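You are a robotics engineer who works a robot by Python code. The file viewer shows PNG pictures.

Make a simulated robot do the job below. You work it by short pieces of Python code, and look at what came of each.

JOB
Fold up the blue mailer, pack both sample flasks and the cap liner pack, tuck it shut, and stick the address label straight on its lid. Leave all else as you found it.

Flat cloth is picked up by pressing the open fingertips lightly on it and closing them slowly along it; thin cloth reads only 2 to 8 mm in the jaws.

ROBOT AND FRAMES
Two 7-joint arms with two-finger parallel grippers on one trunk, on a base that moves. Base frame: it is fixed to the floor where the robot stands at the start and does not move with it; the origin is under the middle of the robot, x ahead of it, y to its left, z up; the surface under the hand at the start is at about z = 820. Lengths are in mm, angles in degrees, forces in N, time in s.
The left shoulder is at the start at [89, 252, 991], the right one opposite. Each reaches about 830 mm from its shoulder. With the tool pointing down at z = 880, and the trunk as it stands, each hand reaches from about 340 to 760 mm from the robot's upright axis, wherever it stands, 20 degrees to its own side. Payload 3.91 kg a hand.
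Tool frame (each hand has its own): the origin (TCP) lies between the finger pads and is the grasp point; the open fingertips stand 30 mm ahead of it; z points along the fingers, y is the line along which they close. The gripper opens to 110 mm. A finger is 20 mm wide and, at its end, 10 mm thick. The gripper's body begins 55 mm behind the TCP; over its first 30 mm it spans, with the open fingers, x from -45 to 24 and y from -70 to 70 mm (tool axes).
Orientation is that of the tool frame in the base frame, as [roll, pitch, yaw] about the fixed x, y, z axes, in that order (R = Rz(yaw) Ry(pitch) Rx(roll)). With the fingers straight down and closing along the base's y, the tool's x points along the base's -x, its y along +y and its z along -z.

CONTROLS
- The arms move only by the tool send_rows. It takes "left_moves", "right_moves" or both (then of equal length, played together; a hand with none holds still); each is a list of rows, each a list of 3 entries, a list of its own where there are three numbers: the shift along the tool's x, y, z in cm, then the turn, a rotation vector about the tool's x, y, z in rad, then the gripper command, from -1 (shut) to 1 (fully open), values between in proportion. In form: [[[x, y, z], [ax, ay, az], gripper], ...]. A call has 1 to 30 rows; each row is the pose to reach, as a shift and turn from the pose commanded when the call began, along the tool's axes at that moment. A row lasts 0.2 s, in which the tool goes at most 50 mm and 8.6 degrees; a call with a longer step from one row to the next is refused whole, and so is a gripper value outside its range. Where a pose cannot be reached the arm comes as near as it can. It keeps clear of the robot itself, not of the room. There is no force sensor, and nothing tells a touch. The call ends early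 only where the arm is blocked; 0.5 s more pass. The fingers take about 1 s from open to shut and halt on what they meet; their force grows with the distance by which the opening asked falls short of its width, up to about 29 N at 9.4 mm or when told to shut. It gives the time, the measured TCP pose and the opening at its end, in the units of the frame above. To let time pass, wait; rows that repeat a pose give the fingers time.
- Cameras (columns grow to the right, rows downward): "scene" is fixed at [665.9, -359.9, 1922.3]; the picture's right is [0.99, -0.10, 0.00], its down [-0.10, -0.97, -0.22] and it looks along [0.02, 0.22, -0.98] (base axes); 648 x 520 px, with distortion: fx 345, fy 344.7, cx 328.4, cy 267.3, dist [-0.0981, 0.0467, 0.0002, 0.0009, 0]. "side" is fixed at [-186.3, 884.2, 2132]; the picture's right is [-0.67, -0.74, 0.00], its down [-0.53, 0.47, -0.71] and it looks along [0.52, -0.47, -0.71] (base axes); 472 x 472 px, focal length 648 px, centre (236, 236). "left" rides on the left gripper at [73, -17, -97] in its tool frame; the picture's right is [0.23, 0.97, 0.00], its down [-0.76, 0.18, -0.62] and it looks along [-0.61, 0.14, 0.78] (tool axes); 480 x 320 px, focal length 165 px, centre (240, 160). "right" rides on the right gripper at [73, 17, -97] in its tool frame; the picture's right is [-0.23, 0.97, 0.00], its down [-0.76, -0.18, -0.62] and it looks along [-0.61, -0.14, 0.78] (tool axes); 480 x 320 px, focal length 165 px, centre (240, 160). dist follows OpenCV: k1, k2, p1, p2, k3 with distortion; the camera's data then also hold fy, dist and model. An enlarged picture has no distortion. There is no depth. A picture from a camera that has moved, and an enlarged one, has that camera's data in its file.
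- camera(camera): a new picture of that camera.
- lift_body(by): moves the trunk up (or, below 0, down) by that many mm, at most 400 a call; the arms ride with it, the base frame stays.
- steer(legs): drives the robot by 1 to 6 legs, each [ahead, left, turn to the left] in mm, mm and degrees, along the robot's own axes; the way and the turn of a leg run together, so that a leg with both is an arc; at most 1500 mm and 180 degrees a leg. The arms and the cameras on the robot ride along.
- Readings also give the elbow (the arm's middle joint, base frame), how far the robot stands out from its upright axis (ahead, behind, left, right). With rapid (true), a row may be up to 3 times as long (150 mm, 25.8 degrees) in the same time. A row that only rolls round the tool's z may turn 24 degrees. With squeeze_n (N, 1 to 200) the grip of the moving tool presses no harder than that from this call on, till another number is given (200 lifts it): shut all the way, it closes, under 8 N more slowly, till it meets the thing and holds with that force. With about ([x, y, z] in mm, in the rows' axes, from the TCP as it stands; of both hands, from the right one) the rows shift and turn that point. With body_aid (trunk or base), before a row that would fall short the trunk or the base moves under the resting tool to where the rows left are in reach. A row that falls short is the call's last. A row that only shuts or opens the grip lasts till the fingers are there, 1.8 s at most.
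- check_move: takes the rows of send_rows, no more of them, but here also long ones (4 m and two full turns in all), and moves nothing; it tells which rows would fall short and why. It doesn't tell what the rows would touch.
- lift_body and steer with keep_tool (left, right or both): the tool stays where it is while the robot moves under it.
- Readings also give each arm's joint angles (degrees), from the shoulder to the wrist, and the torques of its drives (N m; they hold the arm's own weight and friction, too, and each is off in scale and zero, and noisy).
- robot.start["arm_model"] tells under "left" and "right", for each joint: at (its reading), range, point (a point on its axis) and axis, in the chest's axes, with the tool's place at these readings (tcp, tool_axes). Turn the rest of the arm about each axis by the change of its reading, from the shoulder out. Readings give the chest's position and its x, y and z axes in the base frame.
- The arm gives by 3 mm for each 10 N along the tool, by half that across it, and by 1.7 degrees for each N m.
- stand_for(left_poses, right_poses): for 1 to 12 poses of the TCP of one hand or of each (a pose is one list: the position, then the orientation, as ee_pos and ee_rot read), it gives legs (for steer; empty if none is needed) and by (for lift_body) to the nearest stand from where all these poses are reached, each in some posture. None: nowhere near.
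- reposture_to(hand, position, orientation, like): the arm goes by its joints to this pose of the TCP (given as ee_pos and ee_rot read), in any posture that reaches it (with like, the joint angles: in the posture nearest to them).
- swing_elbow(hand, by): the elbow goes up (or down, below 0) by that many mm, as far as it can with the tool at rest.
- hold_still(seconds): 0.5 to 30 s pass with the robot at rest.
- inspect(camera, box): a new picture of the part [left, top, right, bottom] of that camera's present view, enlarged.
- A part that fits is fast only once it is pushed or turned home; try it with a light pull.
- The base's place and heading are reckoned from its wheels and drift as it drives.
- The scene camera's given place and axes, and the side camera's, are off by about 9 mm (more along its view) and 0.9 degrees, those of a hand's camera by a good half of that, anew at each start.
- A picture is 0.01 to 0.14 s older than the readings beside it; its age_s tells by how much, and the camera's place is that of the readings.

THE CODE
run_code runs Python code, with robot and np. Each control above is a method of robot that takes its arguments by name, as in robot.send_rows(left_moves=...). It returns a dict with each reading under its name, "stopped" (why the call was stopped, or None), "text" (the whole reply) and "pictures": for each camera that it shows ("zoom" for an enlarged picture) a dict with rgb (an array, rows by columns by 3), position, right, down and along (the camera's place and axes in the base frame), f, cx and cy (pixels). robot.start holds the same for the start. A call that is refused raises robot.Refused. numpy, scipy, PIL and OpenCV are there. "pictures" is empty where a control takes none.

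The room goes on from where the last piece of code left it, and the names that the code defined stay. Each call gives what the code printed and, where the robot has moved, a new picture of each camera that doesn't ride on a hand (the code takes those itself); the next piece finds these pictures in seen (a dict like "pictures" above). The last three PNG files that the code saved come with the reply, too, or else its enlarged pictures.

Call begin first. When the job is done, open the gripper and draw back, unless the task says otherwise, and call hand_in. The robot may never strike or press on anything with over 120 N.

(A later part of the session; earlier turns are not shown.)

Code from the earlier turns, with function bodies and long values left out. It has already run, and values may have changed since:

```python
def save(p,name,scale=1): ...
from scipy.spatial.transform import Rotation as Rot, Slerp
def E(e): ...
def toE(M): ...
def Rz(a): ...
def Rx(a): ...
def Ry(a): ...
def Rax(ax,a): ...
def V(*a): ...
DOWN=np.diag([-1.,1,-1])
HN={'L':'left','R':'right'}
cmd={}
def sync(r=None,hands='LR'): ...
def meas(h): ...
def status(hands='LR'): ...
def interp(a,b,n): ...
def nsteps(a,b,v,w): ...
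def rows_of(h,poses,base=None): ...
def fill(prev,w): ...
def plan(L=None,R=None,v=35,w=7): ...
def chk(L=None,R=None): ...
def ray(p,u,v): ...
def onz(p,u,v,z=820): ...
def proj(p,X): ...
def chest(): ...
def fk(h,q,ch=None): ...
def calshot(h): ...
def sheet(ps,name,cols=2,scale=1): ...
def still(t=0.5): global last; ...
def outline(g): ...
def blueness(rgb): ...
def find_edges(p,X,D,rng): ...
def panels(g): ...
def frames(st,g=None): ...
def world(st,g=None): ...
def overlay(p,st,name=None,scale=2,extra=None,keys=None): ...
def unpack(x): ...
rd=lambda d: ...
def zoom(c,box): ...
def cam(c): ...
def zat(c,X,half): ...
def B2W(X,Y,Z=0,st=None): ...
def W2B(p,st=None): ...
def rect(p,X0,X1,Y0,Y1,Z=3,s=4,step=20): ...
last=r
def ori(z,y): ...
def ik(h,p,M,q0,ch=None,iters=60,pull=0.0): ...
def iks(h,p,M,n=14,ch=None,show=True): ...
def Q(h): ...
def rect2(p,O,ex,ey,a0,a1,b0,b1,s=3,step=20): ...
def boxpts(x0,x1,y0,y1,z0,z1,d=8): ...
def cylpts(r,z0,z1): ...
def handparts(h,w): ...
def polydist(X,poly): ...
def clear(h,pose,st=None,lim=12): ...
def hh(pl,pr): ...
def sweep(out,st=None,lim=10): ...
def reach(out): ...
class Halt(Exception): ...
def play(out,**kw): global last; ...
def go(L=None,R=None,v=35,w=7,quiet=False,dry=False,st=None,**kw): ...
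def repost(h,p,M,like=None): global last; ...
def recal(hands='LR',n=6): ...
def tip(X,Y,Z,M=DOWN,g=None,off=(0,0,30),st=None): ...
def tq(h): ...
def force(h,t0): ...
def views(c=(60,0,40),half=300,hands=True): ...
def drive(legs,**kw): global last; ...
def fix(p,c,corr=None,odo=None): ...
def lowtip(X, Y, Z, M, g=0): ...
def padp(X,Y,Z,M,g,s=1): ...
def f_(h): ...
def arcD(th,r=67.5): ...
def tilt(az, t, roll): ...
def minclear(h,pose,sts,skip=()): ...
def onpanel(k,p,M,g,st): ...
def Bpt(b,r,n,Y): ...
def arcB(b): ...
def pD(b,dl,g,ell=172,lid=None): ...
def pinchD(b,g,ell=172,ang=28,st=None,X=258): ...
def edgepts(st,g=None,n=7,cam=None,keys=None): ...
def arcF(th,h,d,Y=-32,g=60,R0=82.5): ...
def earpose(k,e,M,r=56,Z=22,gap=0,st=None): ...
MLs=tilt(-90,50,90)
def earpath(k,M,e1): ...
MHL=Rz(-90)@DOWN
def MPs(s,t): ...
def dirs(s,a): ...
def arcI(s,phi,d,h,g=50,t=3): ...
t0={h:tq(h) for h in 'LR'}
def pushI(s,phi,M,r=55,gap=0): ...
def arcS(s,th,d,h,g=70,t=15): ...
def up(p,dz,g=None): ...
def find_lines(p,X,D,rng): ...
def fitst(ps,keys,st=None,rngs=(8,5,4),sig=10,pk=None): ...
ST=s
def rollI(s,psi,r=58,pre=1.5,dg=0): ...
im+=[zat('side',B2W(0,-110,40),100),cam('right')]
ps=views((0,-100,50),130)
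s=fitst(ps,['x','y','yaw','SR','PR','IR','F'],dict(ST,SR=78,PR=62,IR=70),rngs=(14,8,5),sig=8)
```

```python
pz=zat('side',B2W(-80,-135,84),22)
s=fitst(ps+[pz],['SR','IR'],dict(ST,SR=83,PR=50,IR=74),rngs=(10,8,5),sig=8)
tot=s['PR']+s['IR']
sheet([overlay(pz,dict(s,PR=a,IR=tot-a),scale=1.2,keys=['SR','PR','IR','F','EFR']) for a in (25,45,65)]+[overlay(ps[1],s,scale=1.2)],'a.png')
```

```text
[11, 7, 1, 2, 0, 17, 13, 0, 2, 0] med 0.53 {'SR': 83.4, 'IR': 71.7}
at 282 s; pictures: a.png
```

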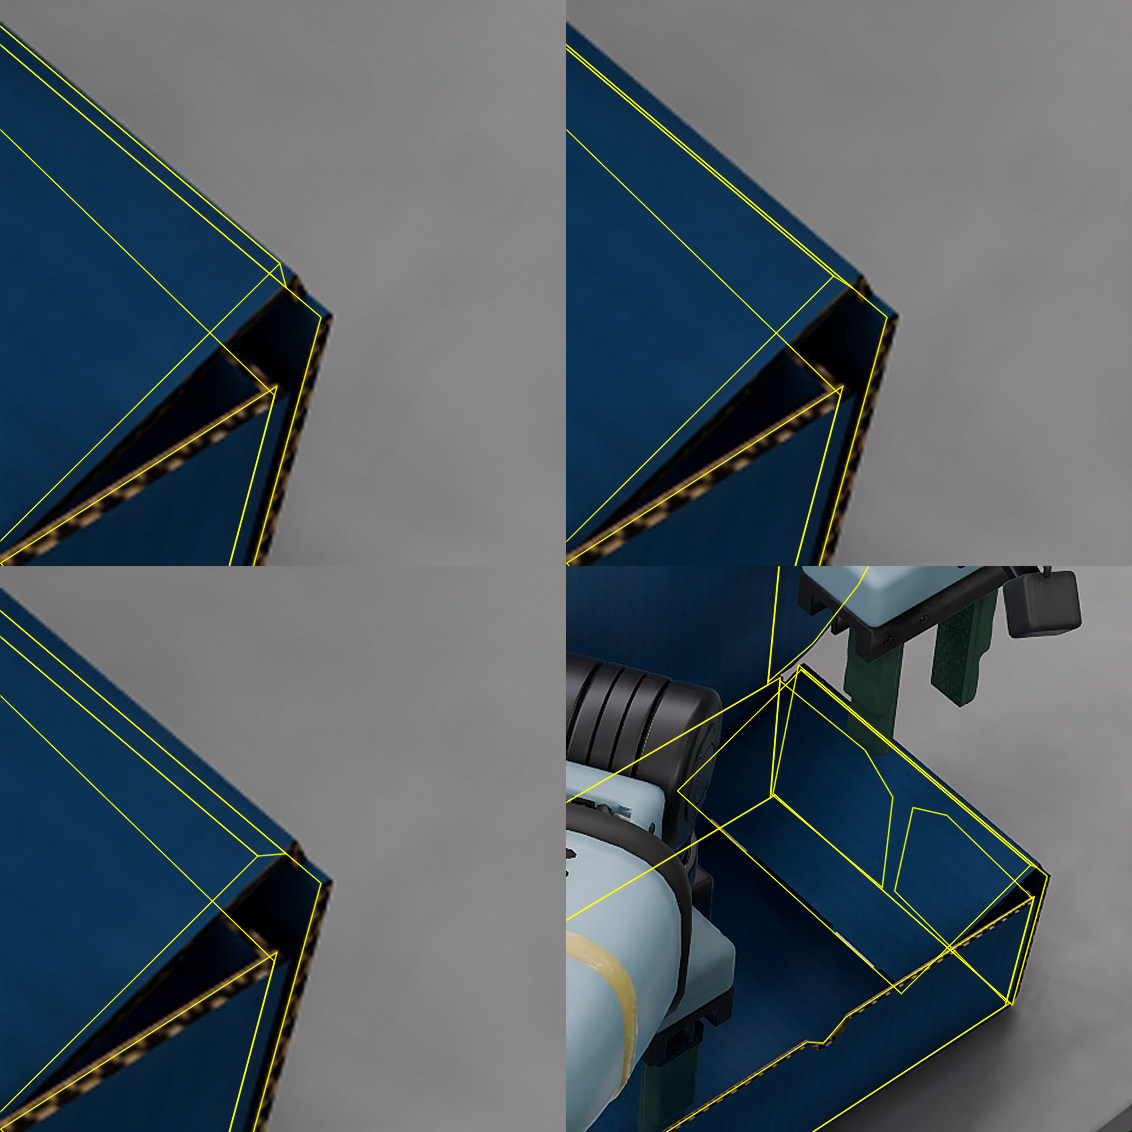

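```python
ST.update(SR=83,PR=30,IR=92)
def padS(s,Y,Z,g,pitch=0,X=0): return padp(X,s*Y,Z,Ry(-pitch)@DOWN,g,s)
a=dict(R=[padS(-1,146,105,84),padS(-1,146,72,84),padS(-1,125.4,72,64)]); go(**a,dry=True,st=dict(ST,SR=83))
go(R=a['R'][0],quiet=True); still(); go(R=a['R'][1],v=10,quiet=True)
for Y,g in((139,77),(132,70),(125.4,63)): go(R=padS(-1,Y,72,g),v=8,quiet=True)
t0['R']=tq('R')
for psi,r in ((32,57),(43,58),(52,59),(60,60),(67,61),(74,62),(80,63),(86,64)):
    go(R=rollI(-1,psi,r=r),v=6,quiet=True); print(psi,round(cmd['R'][2],1),last['right_grip_width'],f_('R'),meas('R')[0]-cmd['R'][0])
im=[zat('side',B2W(0,-110,40),100),zat('side',B2W(-80,-125,84),22)]; sheet(im,'a.png',scale=1.5)
p=padS(-1,126.3,17,8,17,25); print(clear('R',p,dict(ST,SR=90,PR=65,IR=115),14))
```

```text
n 3 clear: {'hh': (47, 2), 'R-f--SR': (-1, 2), 'R-f--PR': (-1, 2), 'R-f--EFR': (-1, 2), 'R-f--EBR': (-1, 2), 'R-f--IR': (-1, 2)}
32 54.5 55.0 [ 1.2 -0.6  2.7] [ 2.2 -1.6  0.7]
43 48.9 49.2 [0.6 0.6 3.3] [ 1.  -2.1  0.9]
52 43.1 44.1 [ 0.6 -1.6  4.1] [ 0.6 -1.8  1.6]
60 37.1 37.1 [1.1 0.3 4.2] [ 0.8 -1.4  1.5]
67 31.1 31.7 [1.  0.7 3.6] [ 0.7 -2.3  1.4]
74 24.5 25.2 [1.3 0.  3.1] [ 1.3 -1.6  1. ]
80 18.5 19.5 [0.4 0.2 4.3] [ 1.  -2.6  1.3]
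86 12.2 13.9 [0.1 0.6 7.4] [ 1.6 -1.5  3. ]
{('f+', 'base'): np.float64(12.676282952772567), ('f+', 'EFR'): np.float64(8.276952075675393), ('f+', 'EBR'): np.float64(5.3164128472914545), ('f+', 'SR'): np.float64(7.2000000000000135), ('f+', 'PR'): np.float64(0.38549526929572075), ('f+', 'IR'): np.float64(-1.2183686055581366), ('f-', 'base'): np.float64(12.698837922769245), ('f-', 'EFR'): np.float64(5.337084127977487), ('f-', 'EBR'): np.float64(-1.0365394388010822), ('f-', 'SR'): np.float64(-0.7999999999999833), ('f-', 'PR'): np.float64(-1.3230931640392742), ('f-', 'IR'): np.float64(6.78163139444187), ('body', 'EFR'): np.float64(5.737770279838496), ('body', 'SR'): np.float64(3.23035534647509), ('body', 'PR'): np.float64(0.29235111189754504), ('body', 'IR'): np.float64(0.4126508127474453)}
at 293 s; pictures: scene, side, a.png
```

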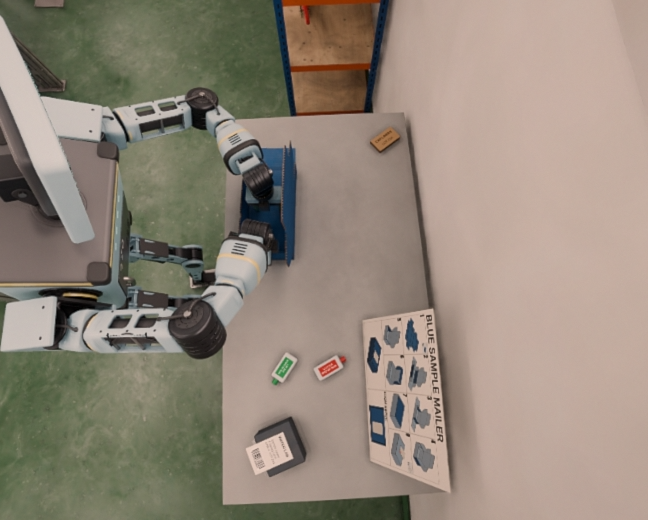

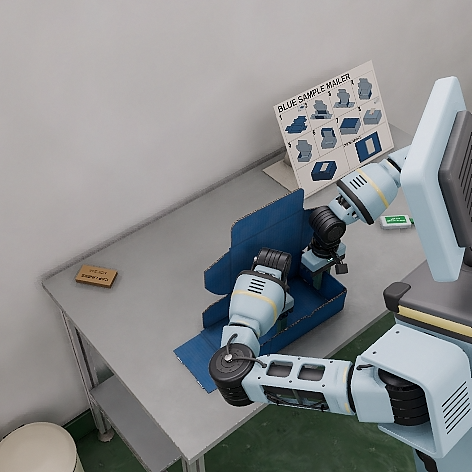

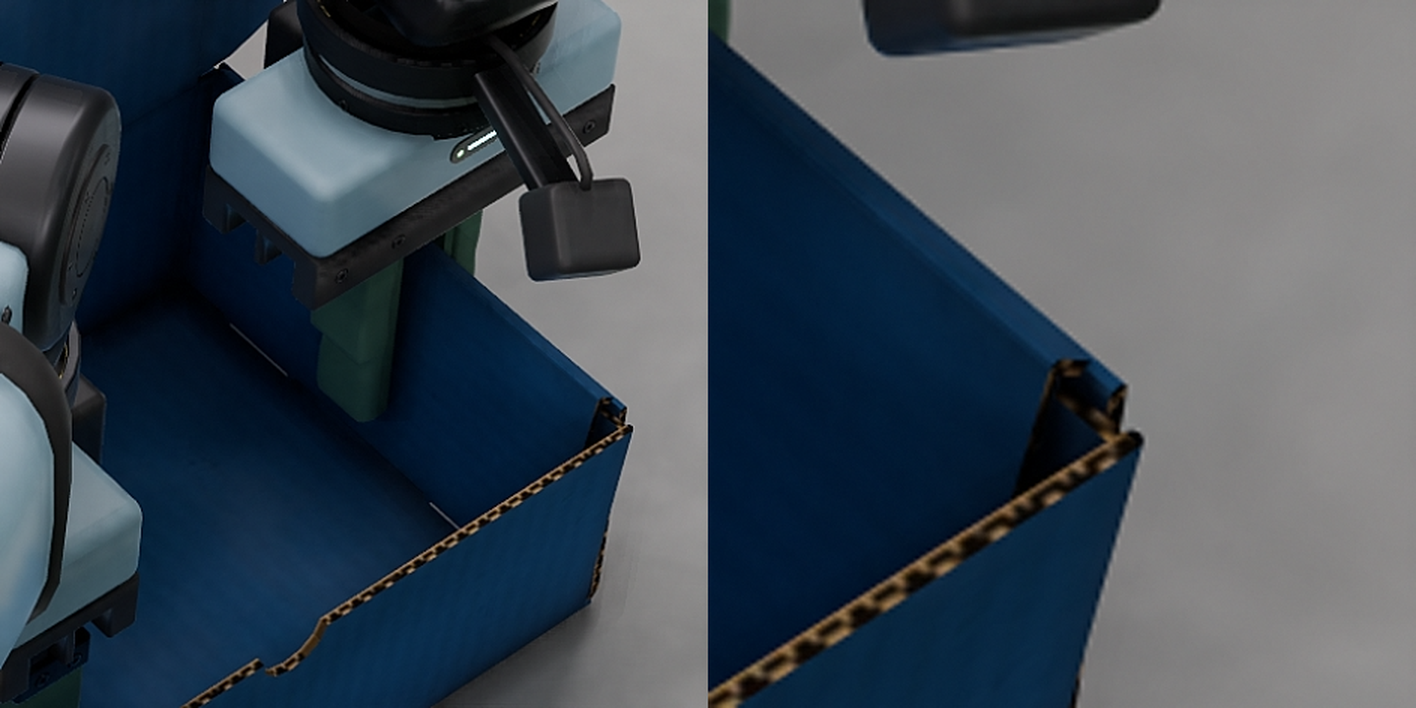

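```python
go(R=padS(-1,125.4,24,12.2,17,5),v=4,w=3,quiet=True); print(last['right_grip_width'],f_('R'))
go(R=padS(-1,125.2,23,7,17,5),v=4,quiet=True); print(last['right_grip_width'],f_('R'))
im=[zat('side',B2W(-80,-125,84),22)]
t0['R']=tq('R')
for Z in np.arange(21,0,-2):
    go(R=padS(-1,125.2,Z,7,17,5),quiet=True); f=f_('R'); print(Z,last['right_grip_width'],f,meas('R')[0]-cmd['R'][0])
    if f[2]>32: break
im+=[zat('side',B2W(-80,-125,84),22),zat('side',B2W(0,-110,40),100),zoom('right',[160,0,320,140])]; sheet(im,'a.png',scale=1.4)
```

```text
13.0 [-1.4  3.2 -0.4]
9.2 [ 1.3  5.  -0.1]
21 9.1 [-0.6  0.5  6.3] [ 0.8 -0.2  2.2]
19 9.1 [-1.9 -2.4 11.7] [ 0.8 -0.2  4.2]
17 9.3 [-0.3 -3.  14.5] [ 0.7 -0.2  5.9]
15 9.3 [-0.4 -1.4 15.3] [1.2 0.1 6.1]
13 9.3 [-0.6 -1.3 15.6] [ 1.6 -0.8  6.1]
11 9.4 [-2.  -1.8 16. ] [ 1.5 -0.9  6. ]
9 9.4 [-2.3 -3.5 16.7] [ 1.  -0.7  6.4]
7 9.4 [-2.1 -3.8 18.2] [-0.3 -0.9  7.7]
5 8.9 [-2.7 -4.2 21.5] [ 0.4 -0.6  9. ]
3 9.2 [-3.3 -4.9 24.2] [ 0.4 -0.5 10.7]
1 9.2 [-3.3 -5.6 26.1] [ 1.4 -0.9 11.9]
at 301 s; pictures: scene, side, a.png
```

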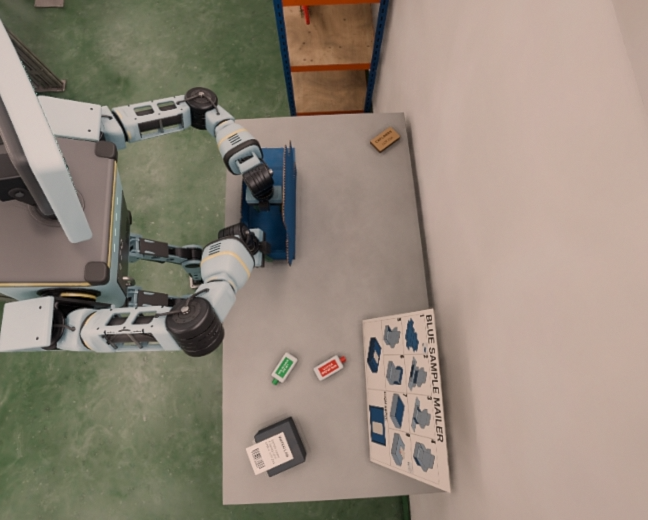

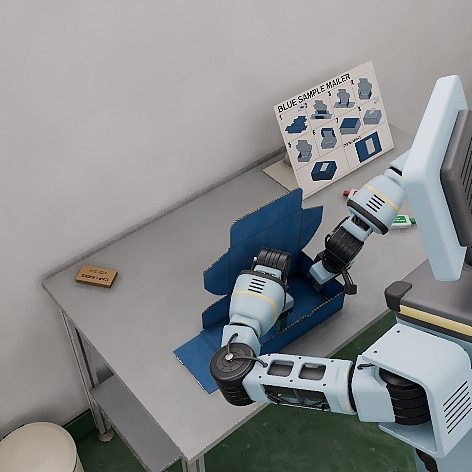

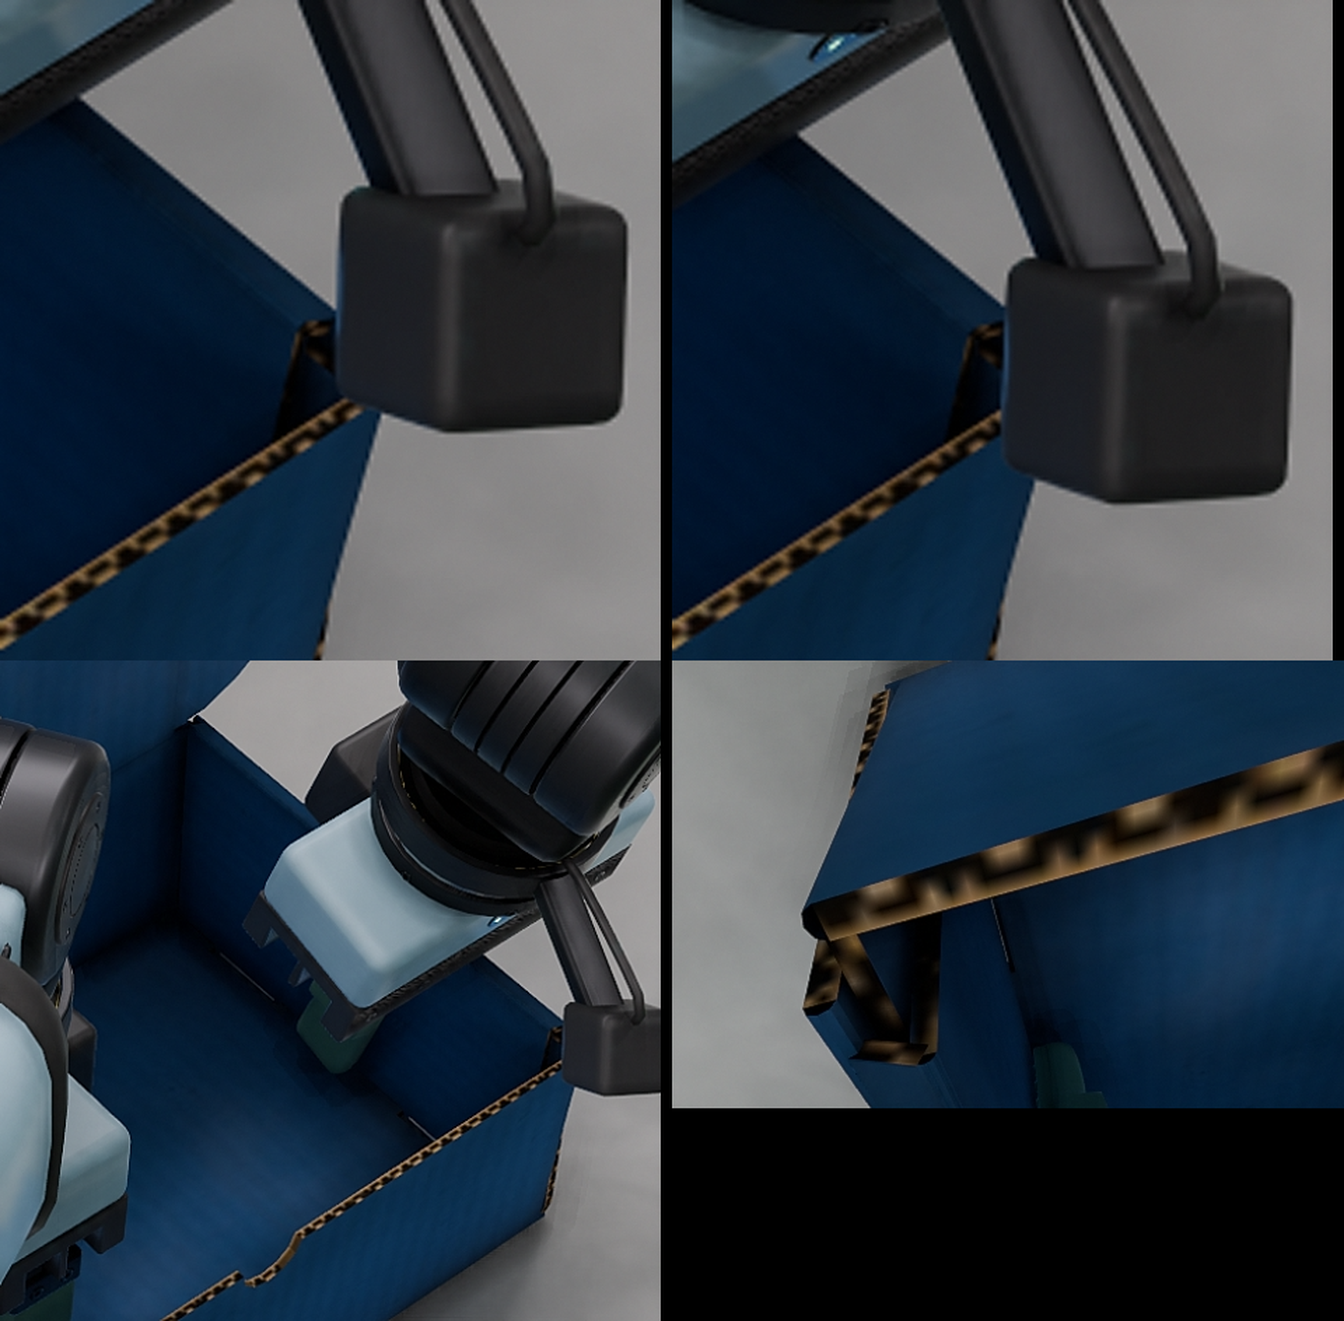

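```python
TOL=25
def play(out,**kw):
    global last
    n=len(next(iter(out.values())))
    for i in range(0,n,30):
        r=robot.send_rows(**{HN[h]+'_moves':rows_of(h,out[h][i:i+30]) for h in out},**kw); last=r
        for h in out: cmd[h]=list(out[h][i:i+30][-1])
        bad=[h for h in out if np.linalg.norm(meas(h)[0]-cmd[h][0])>TOL or Rot.from_matrix(meas(h)[1]@cmd[h][1].T).magnitude()>.12]
        if r['stopped'] or bad or 'short' in r['text']:
            print(r['text']); status(''.join(out)); sync(r,''.join(out)); raise Halt('stopped/short')
    return True
im=[]
for Z in np.arange(-1,-10,-2):
    go(R=padS(-1,125.2,Z,7,17,5),quiet=True); f=f_('R'); print(Z,last['right_grip_width'],f,meas('R')[0]-cmd['R'][0])
    if Z in(-3,): im+=[zoom('right',[160,0,320,140])]
    if f[2]>42: break
im+=[zoom('right',[160,0,320,140]),zat('side',B2W(20,-115,10),50),zat('side',B2W(-80,-125,84),22)]; sheet(im,'a.png',scale=1.4)
```

```text
-1 9.3 [-4.  -6.7 29.7] [ 0.4 -0.6 12.1]
-3 9.7 [-4.  -6.5 31.1] [-0.9  0.2 12.4]
-5 9.7 [-3.6 -5.7 34. ] [-0.9  0.1 14.1]
-7 9.7 [-4.2 -8.2 37.2] [-1.2 -1.3 15.8]
-9 9.6 [-6.  -9.  41.9] [-0.6 -0.5 17.7]
at 303 s; pictures: scene, side, a.png
```

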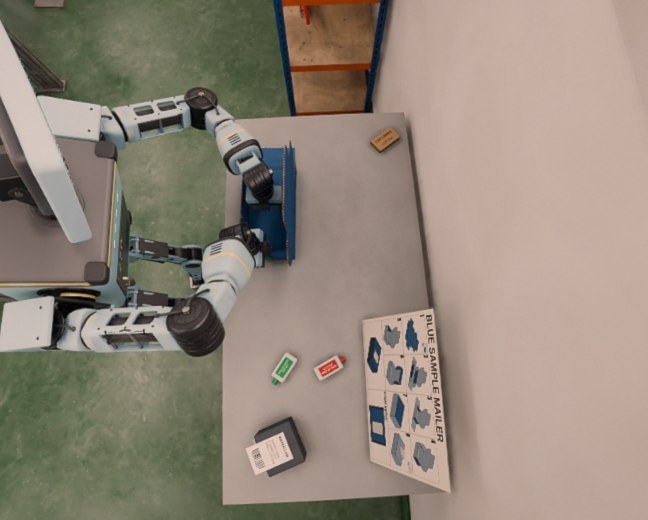

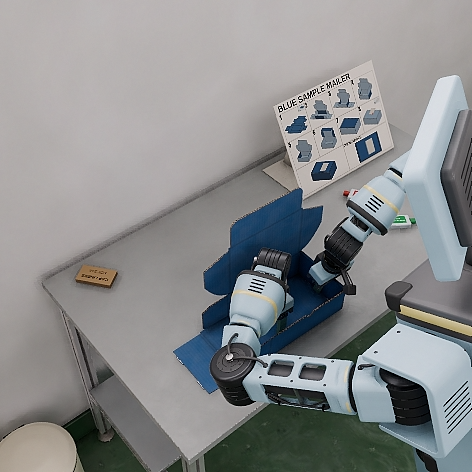

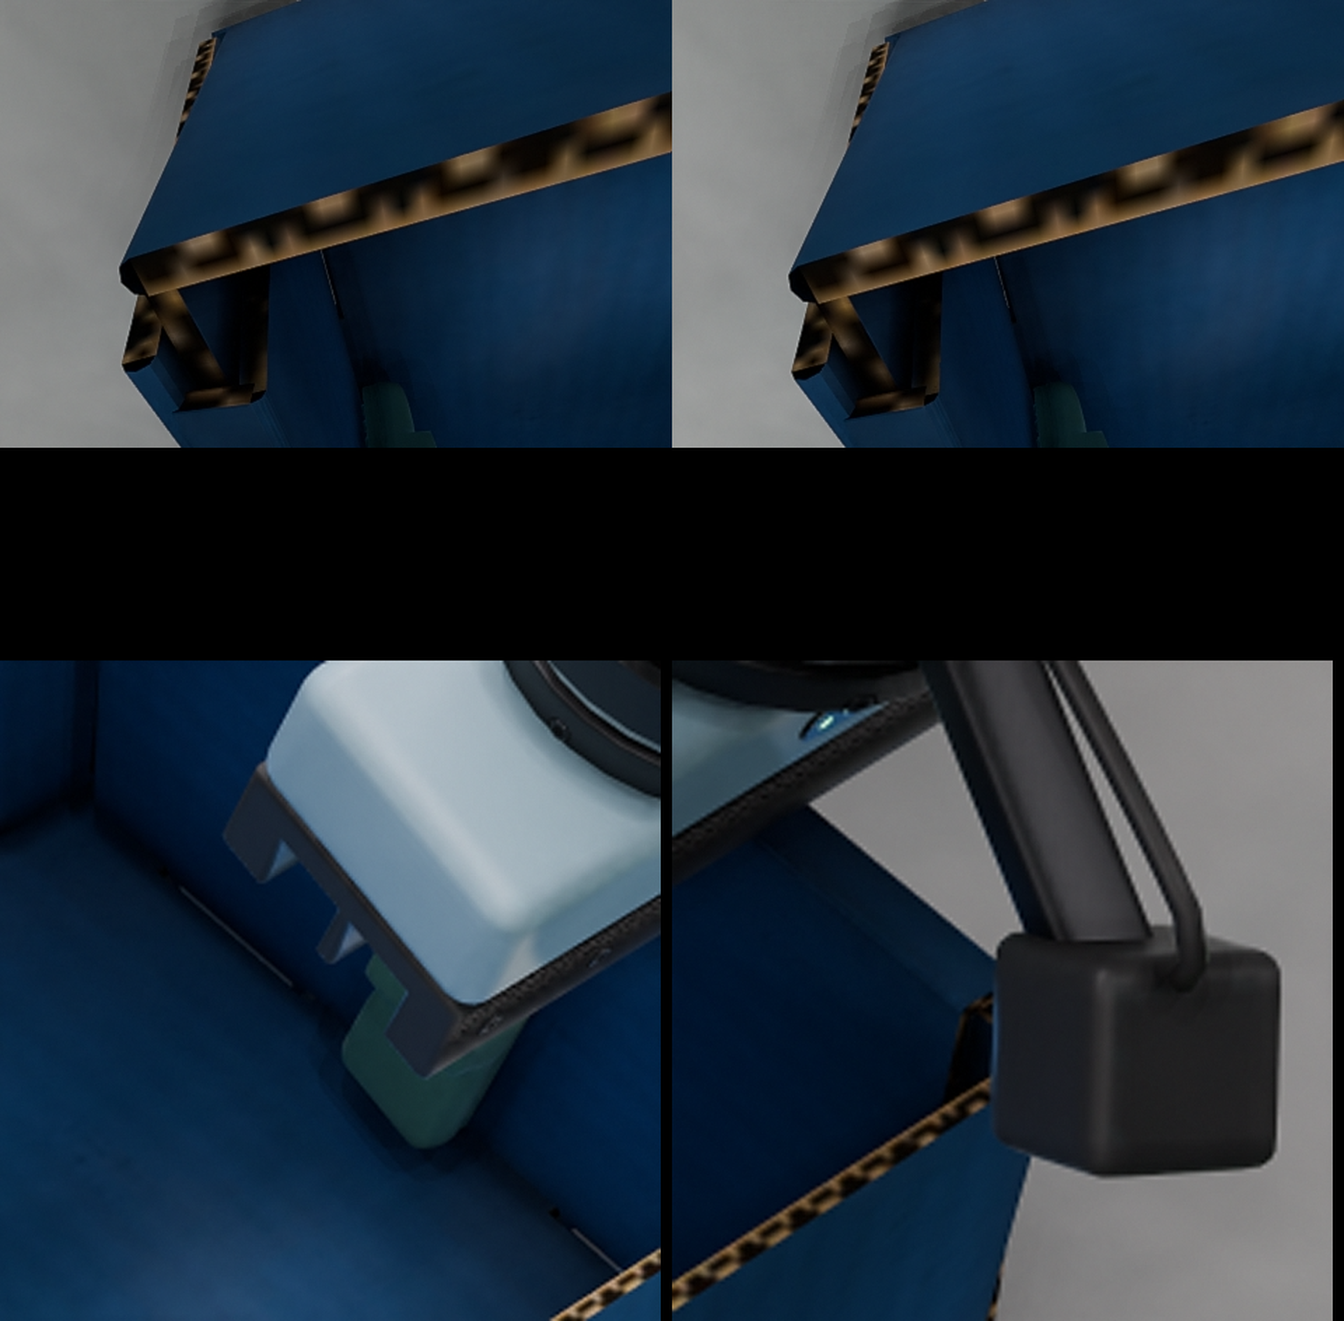

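```python
M17=Ry(-17)@DOWN
def cen(s,Z,g,X=5,Y=122.0): return tip(X,s*Y,Z,M17,g)
go(R=[cen(-1,-9,20)]*2,quiet=True); print(last['right_grip_width'],f_('R'),meas('R')[0]-cmd['R'][0])
im=[zat('side',B2W(20,-115,10),50)]
go(R=cen(-1,22,20),v=4,quiet=True); still(2); print(last['right_grip_width'],f_('R'))
im+=[zat('side',B2W(20,-115,10),50),zoom('right',[160,0,320,140])]; sheet(im,'a.png',scale=1.4)
```

```text
19.6 [-7.1 -5.9 38.6] [-0.2  1.  16.7]
19.6 [-0.5 -1.6  1.6]
at 309 s; pictures: scene, side, a.png
```

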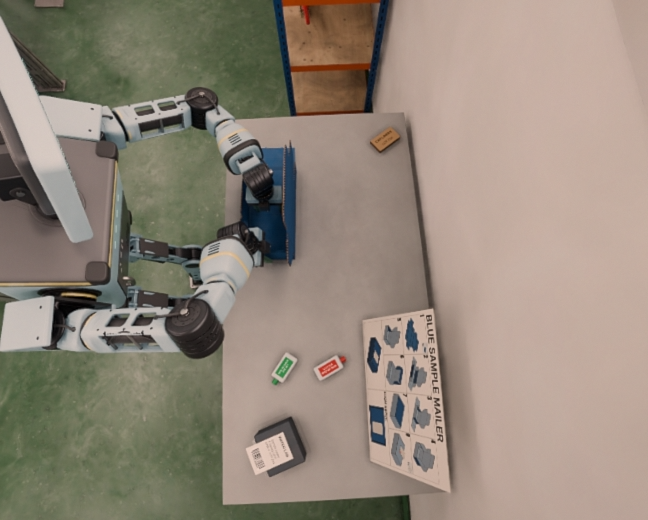

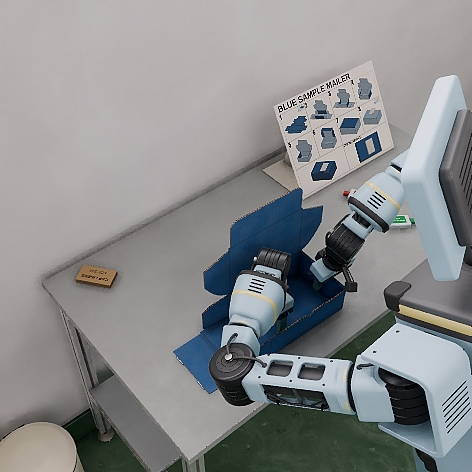

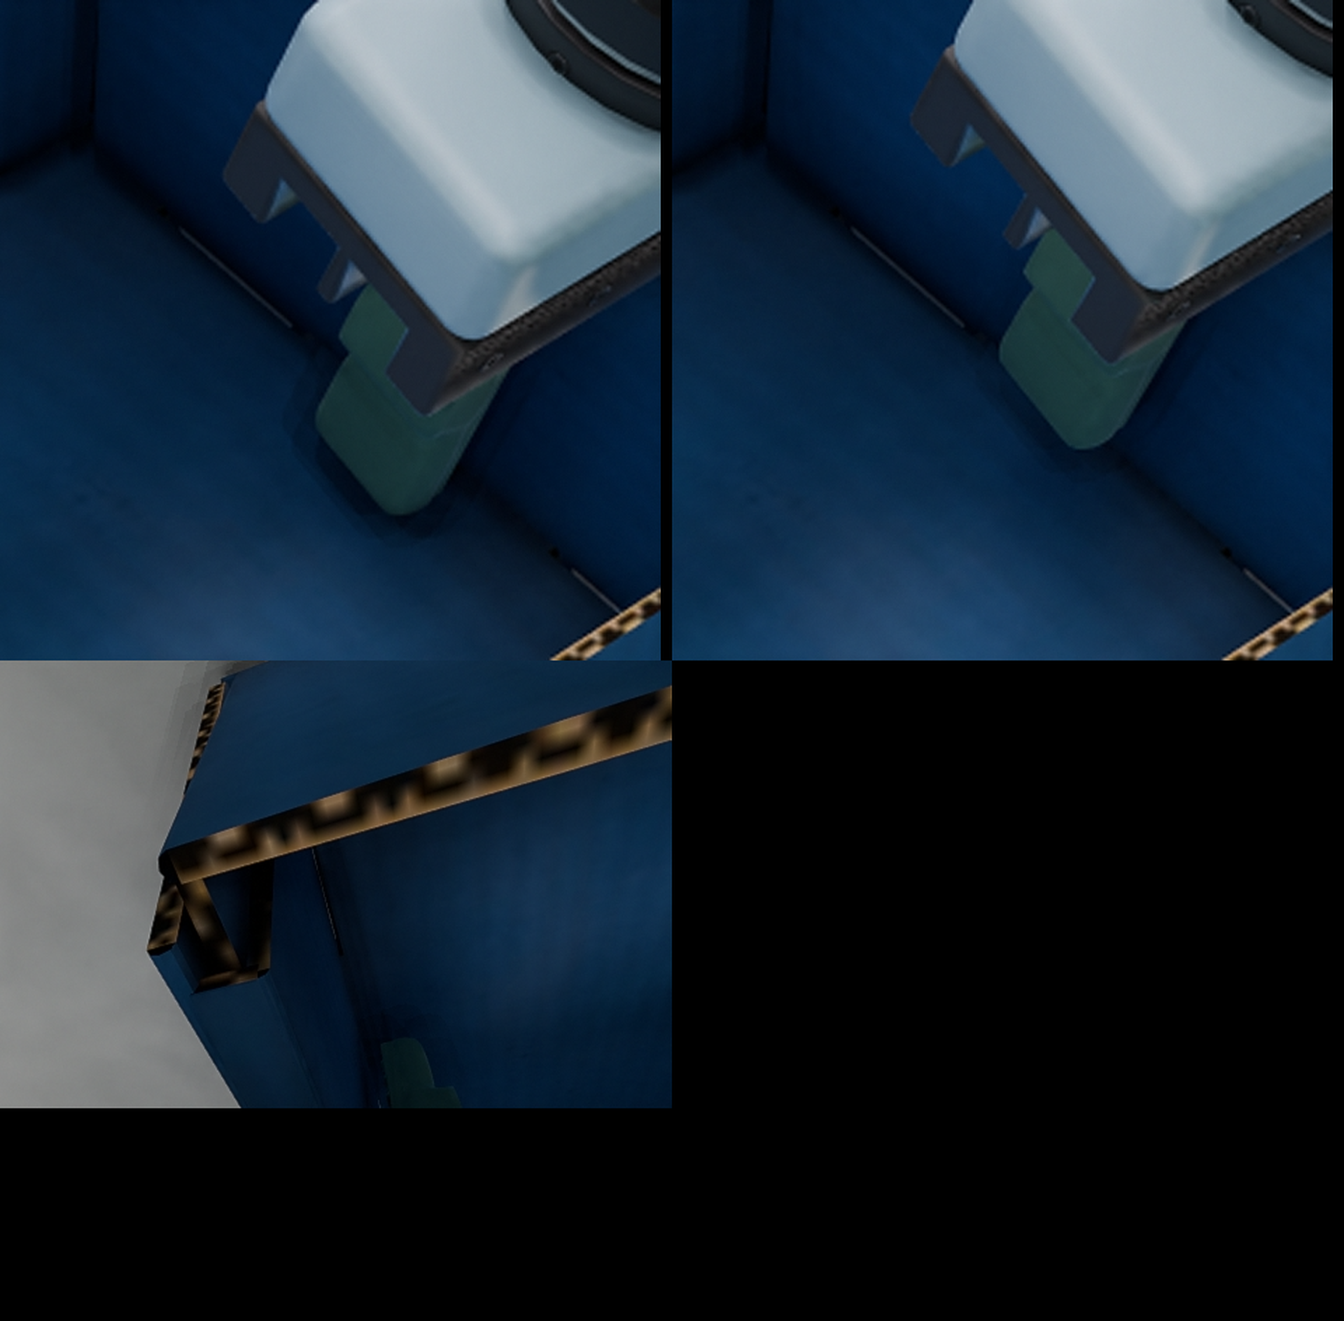

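```python
ST.update(SR=90,PR=90,IR=90,EFR=90,EBR=90)
go(R=[cen(-1,40,26),cen(-1,115,30)],v=15,quiet=True)
go(L=tip(-5,55,30,MHL,70),quiet=True)
a=dict(L=[tip(-5,70,120,MHL,70),tip(-30,215,130,MLs,0)],R=[None and 0 or tip(-20,-150,130,DOWN,50)]); go(**a,dry=True); go(**a)
ps=views((0,0,50),220); s=fitst(ps,['x','y','yaw','F','B','LID'],rngs=(8,5,4),sig=4)
sheet([overlay(p,s,scale=1.2) for p in ps],'b.png')
```

```text
n 18 clear: {}
L pos [513.6 325.6 969.3] rot [-130.1    0.1  174.5] w 0.0 err [0.3 1.4 0. ] 0.1deg q [ 85.  65. -58.  89. 126. -82.  12.] el [ 226.  541. 1080.]
R pos [486.8 -64.4 980.1] rot [179.9  -0.2 174.6] w 50.2 err [ 0.7 -1.5  0.1] 0.2deg q [ 138.   20. -114.  103.  108.  -71.   80.] el [ 383. -342. 1261.]
t 317.2 stopped None
[49, 41, 70, 15, 31, 35, 1, 1] med 0.72 {'x': 520.8, 'y': 84.2, 'yaw': -4.7, 'F': 86.2, 'B': 88.8, 'LID': 1.6}
at 317 s; pictures: scene, side, b.png
```

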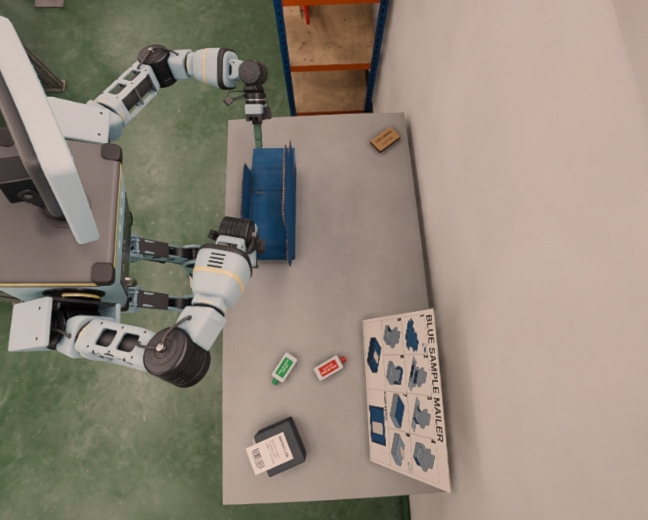

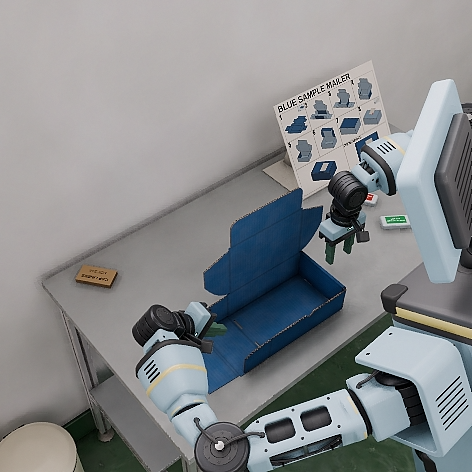

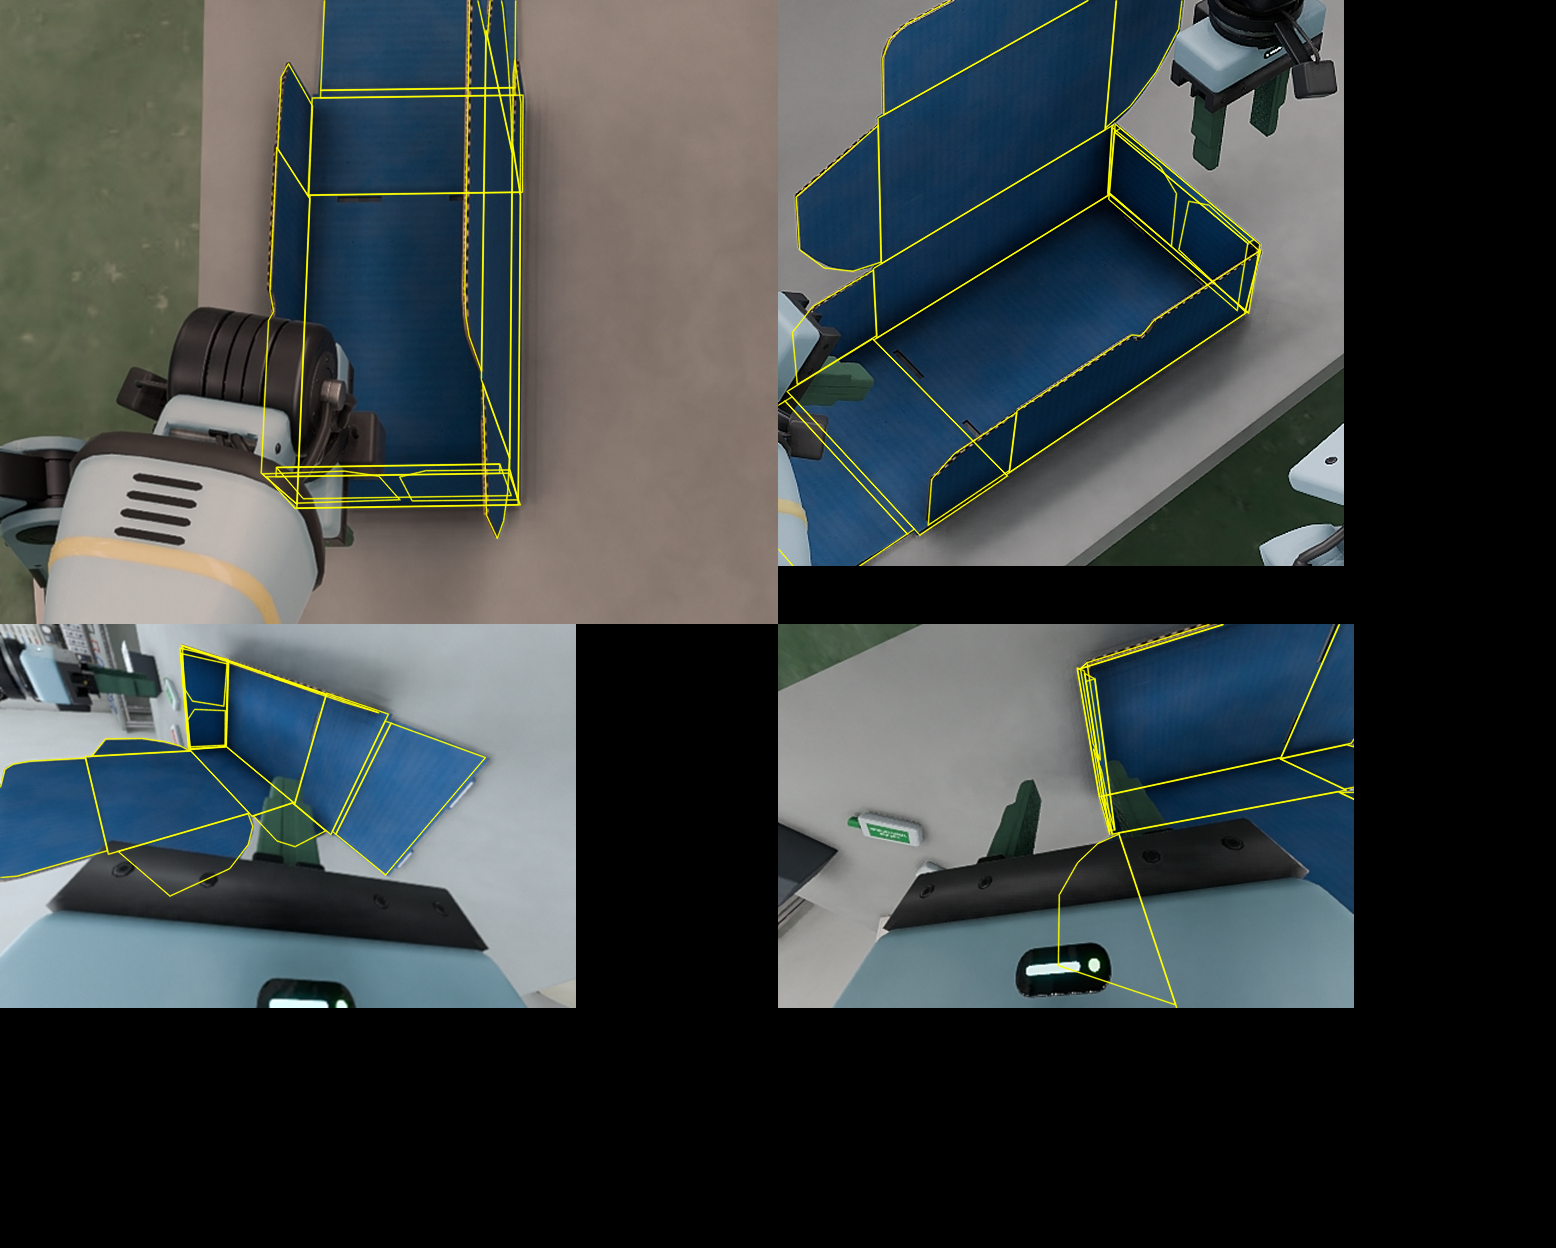

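```python
ST=s; MHR=Rz(90)@DOWN
p0=earpose('EFL',0,MLs,gap=10)
a=dict(R=[tip(-10,-70,120,MHR,70),tip(-6,-55,8,MHR,70)],L=[tip(-110,200,110,MLs,0),up(p0,30),p0]); go(**a,dry=True); go(**a); recal()
t0={h:tq(h) for h in 'LR'}
go(R=tip(-6,-55,-6,MHR,70),v=4,quiet=True); print(f_('R'))
go(L=earpath('EFL',MLs,131),v=12,quiet=True)
go(L=[earpose('EFL',e,MLs,gap=0) for e in (120,105,90,75)]+[tip(-20,215,35,MLs,0)],v=20,quiet=True); ST['EFL']=85
p0=earpose('EBL',0,MLs,gap=8)
a=dict(L=[tip(40,230,30,MLs,0),tip(103,228,26,MLs,0),p0]); go(**a,dry=True); go(**a,quiet=True)
go(L=earpath('EBL',MLs,132),v=12,quiet=True)
go(L=[earpose('EBL',e,MLs,gap=0) for e in (120,105,90,75)]+[tip(20,240,55,MLs,0)],v=20); ST['EBL']=85
ps=views((0,100,40),180); s=fitst(ps,['x','y','yaw','F','B','EFL','EBL'],rngs=(8,5,4),sig=3); sheet([overlay(p,s,scale=1.2) for p in ps],'b.png')
```

```text
n 18 clear: {'L-f+-EFL': (4, 16), 'L-f--EFL': (3, 16), 'R-f+-table': (8, 16), 'R-f+-base': (7, 17), 'R-f--table': (8, 16), 'R-f--base': (7, 17)}
L pos [434.8 293.4 861.8] rot [-130.1    0.   175.4] w 0.0 err [-0.  -0.   0.5] 0.1deg q [ 67.  72. -61. 103. 124. -62.   5.] el [ 174.  559. 1066.]
R pos [511.2  28.9 858.9] rot [179.6   0.1 -94.6] w 70.6 err [ 0.9 -1.   0.9] 0.4deg q [ 117.    4. -111.   82.   95.  -70.   -9.] el [ 417. -245. 1154.]
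t 321.2 stopped None
recal L [0.  0.6 0.1] [ 0.2 -0.1  0.1] [0.3 0.8 0.8]
recal R [ 0.6 -0.8  0.1] [0.1 0.4 0.1] [0.6 0.5 0.4]
[-0.6 -5.8 22.7]
n 6 clear: {'L-f+-EBL': (6, 5), 'L-f--EBL': (5, 5)}
L pos [562.1 344.6 894.3] rot [-129.7    0.1  175.3] w 0.0 err [-0.2 -0.1  0. ] 0.3deg q [ 84.  55. -61.  68. 123. -84.  -1.] el [ 270.  512. 1048.]
t 339.1 stopped None
[44, 33, 28, 5, 45, 43, 16, 0] med 0.65 {'x': 521.4, 'y': 84.0, 'yaw': -4.7, 'F': 86.0, 'B': 88.9, 'EFL': 84.3, 'EBL': 85.4}
at 339 s; pictures: scene, side, b.png
```

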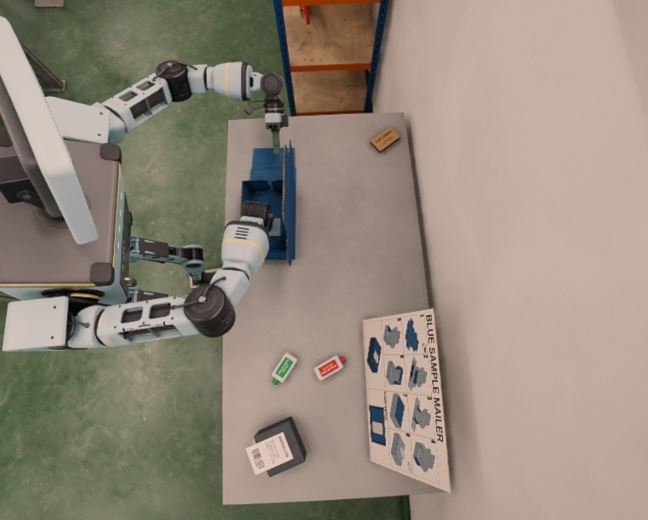

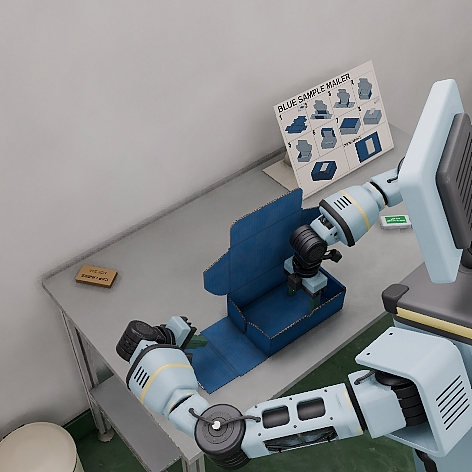

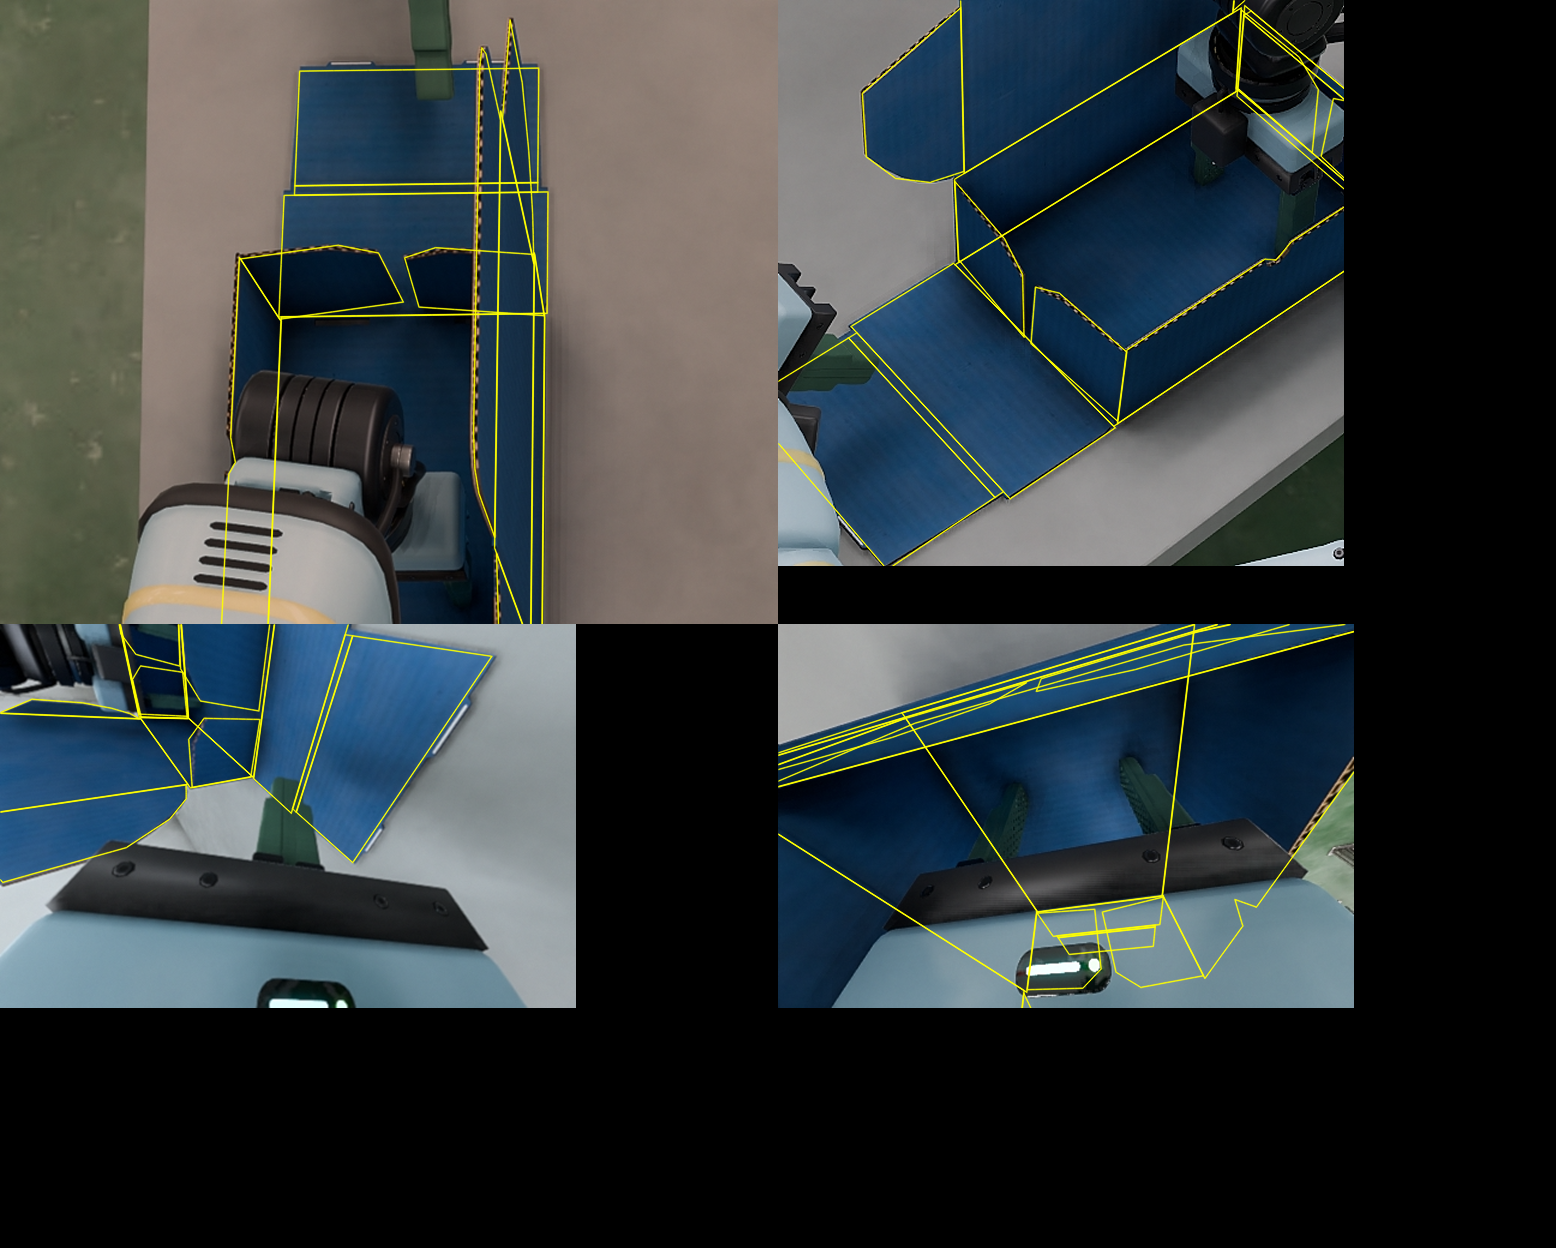

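```python
ST=s
a=dict(L=[tip(0,270,80,MLs,0),arcI(1,0,-14,-60,g=80),arcI(1,0,-9,-6,g=80)]); go(**a,dry=True); go(**a,quiet=True)
t0['L']=tq('L')
go(L=arcI(1,0,-6,2.0,g=80),v=4,quiet=True); print(f_('L'))
go(L=arcI(1,0,4,2.0,g=80),v=3,quiet=True); print(f_('L'),last['left_grip_width'])
go(L=[arcI(1,t,4,2,g=80) for t in np.arange(5,41,5)],v=9,quiet=True); print(f_('L'),last['left_grip_width'])
ps=views((0,200,40),140); sheet([overlay(p,dict(ST,PL=12,IL=28),scale=1.2) for p in ps[1:3]],'b.png')
```

```text
n 11 clear: {'L-f+-table': (7, 10)}
[0.5 0.5 1.7]
[0.6 8.8 3.7] 81.0
[2.1 9.1 3.7] 81.3
at 346 s; pictures: scene, side, b.png
```

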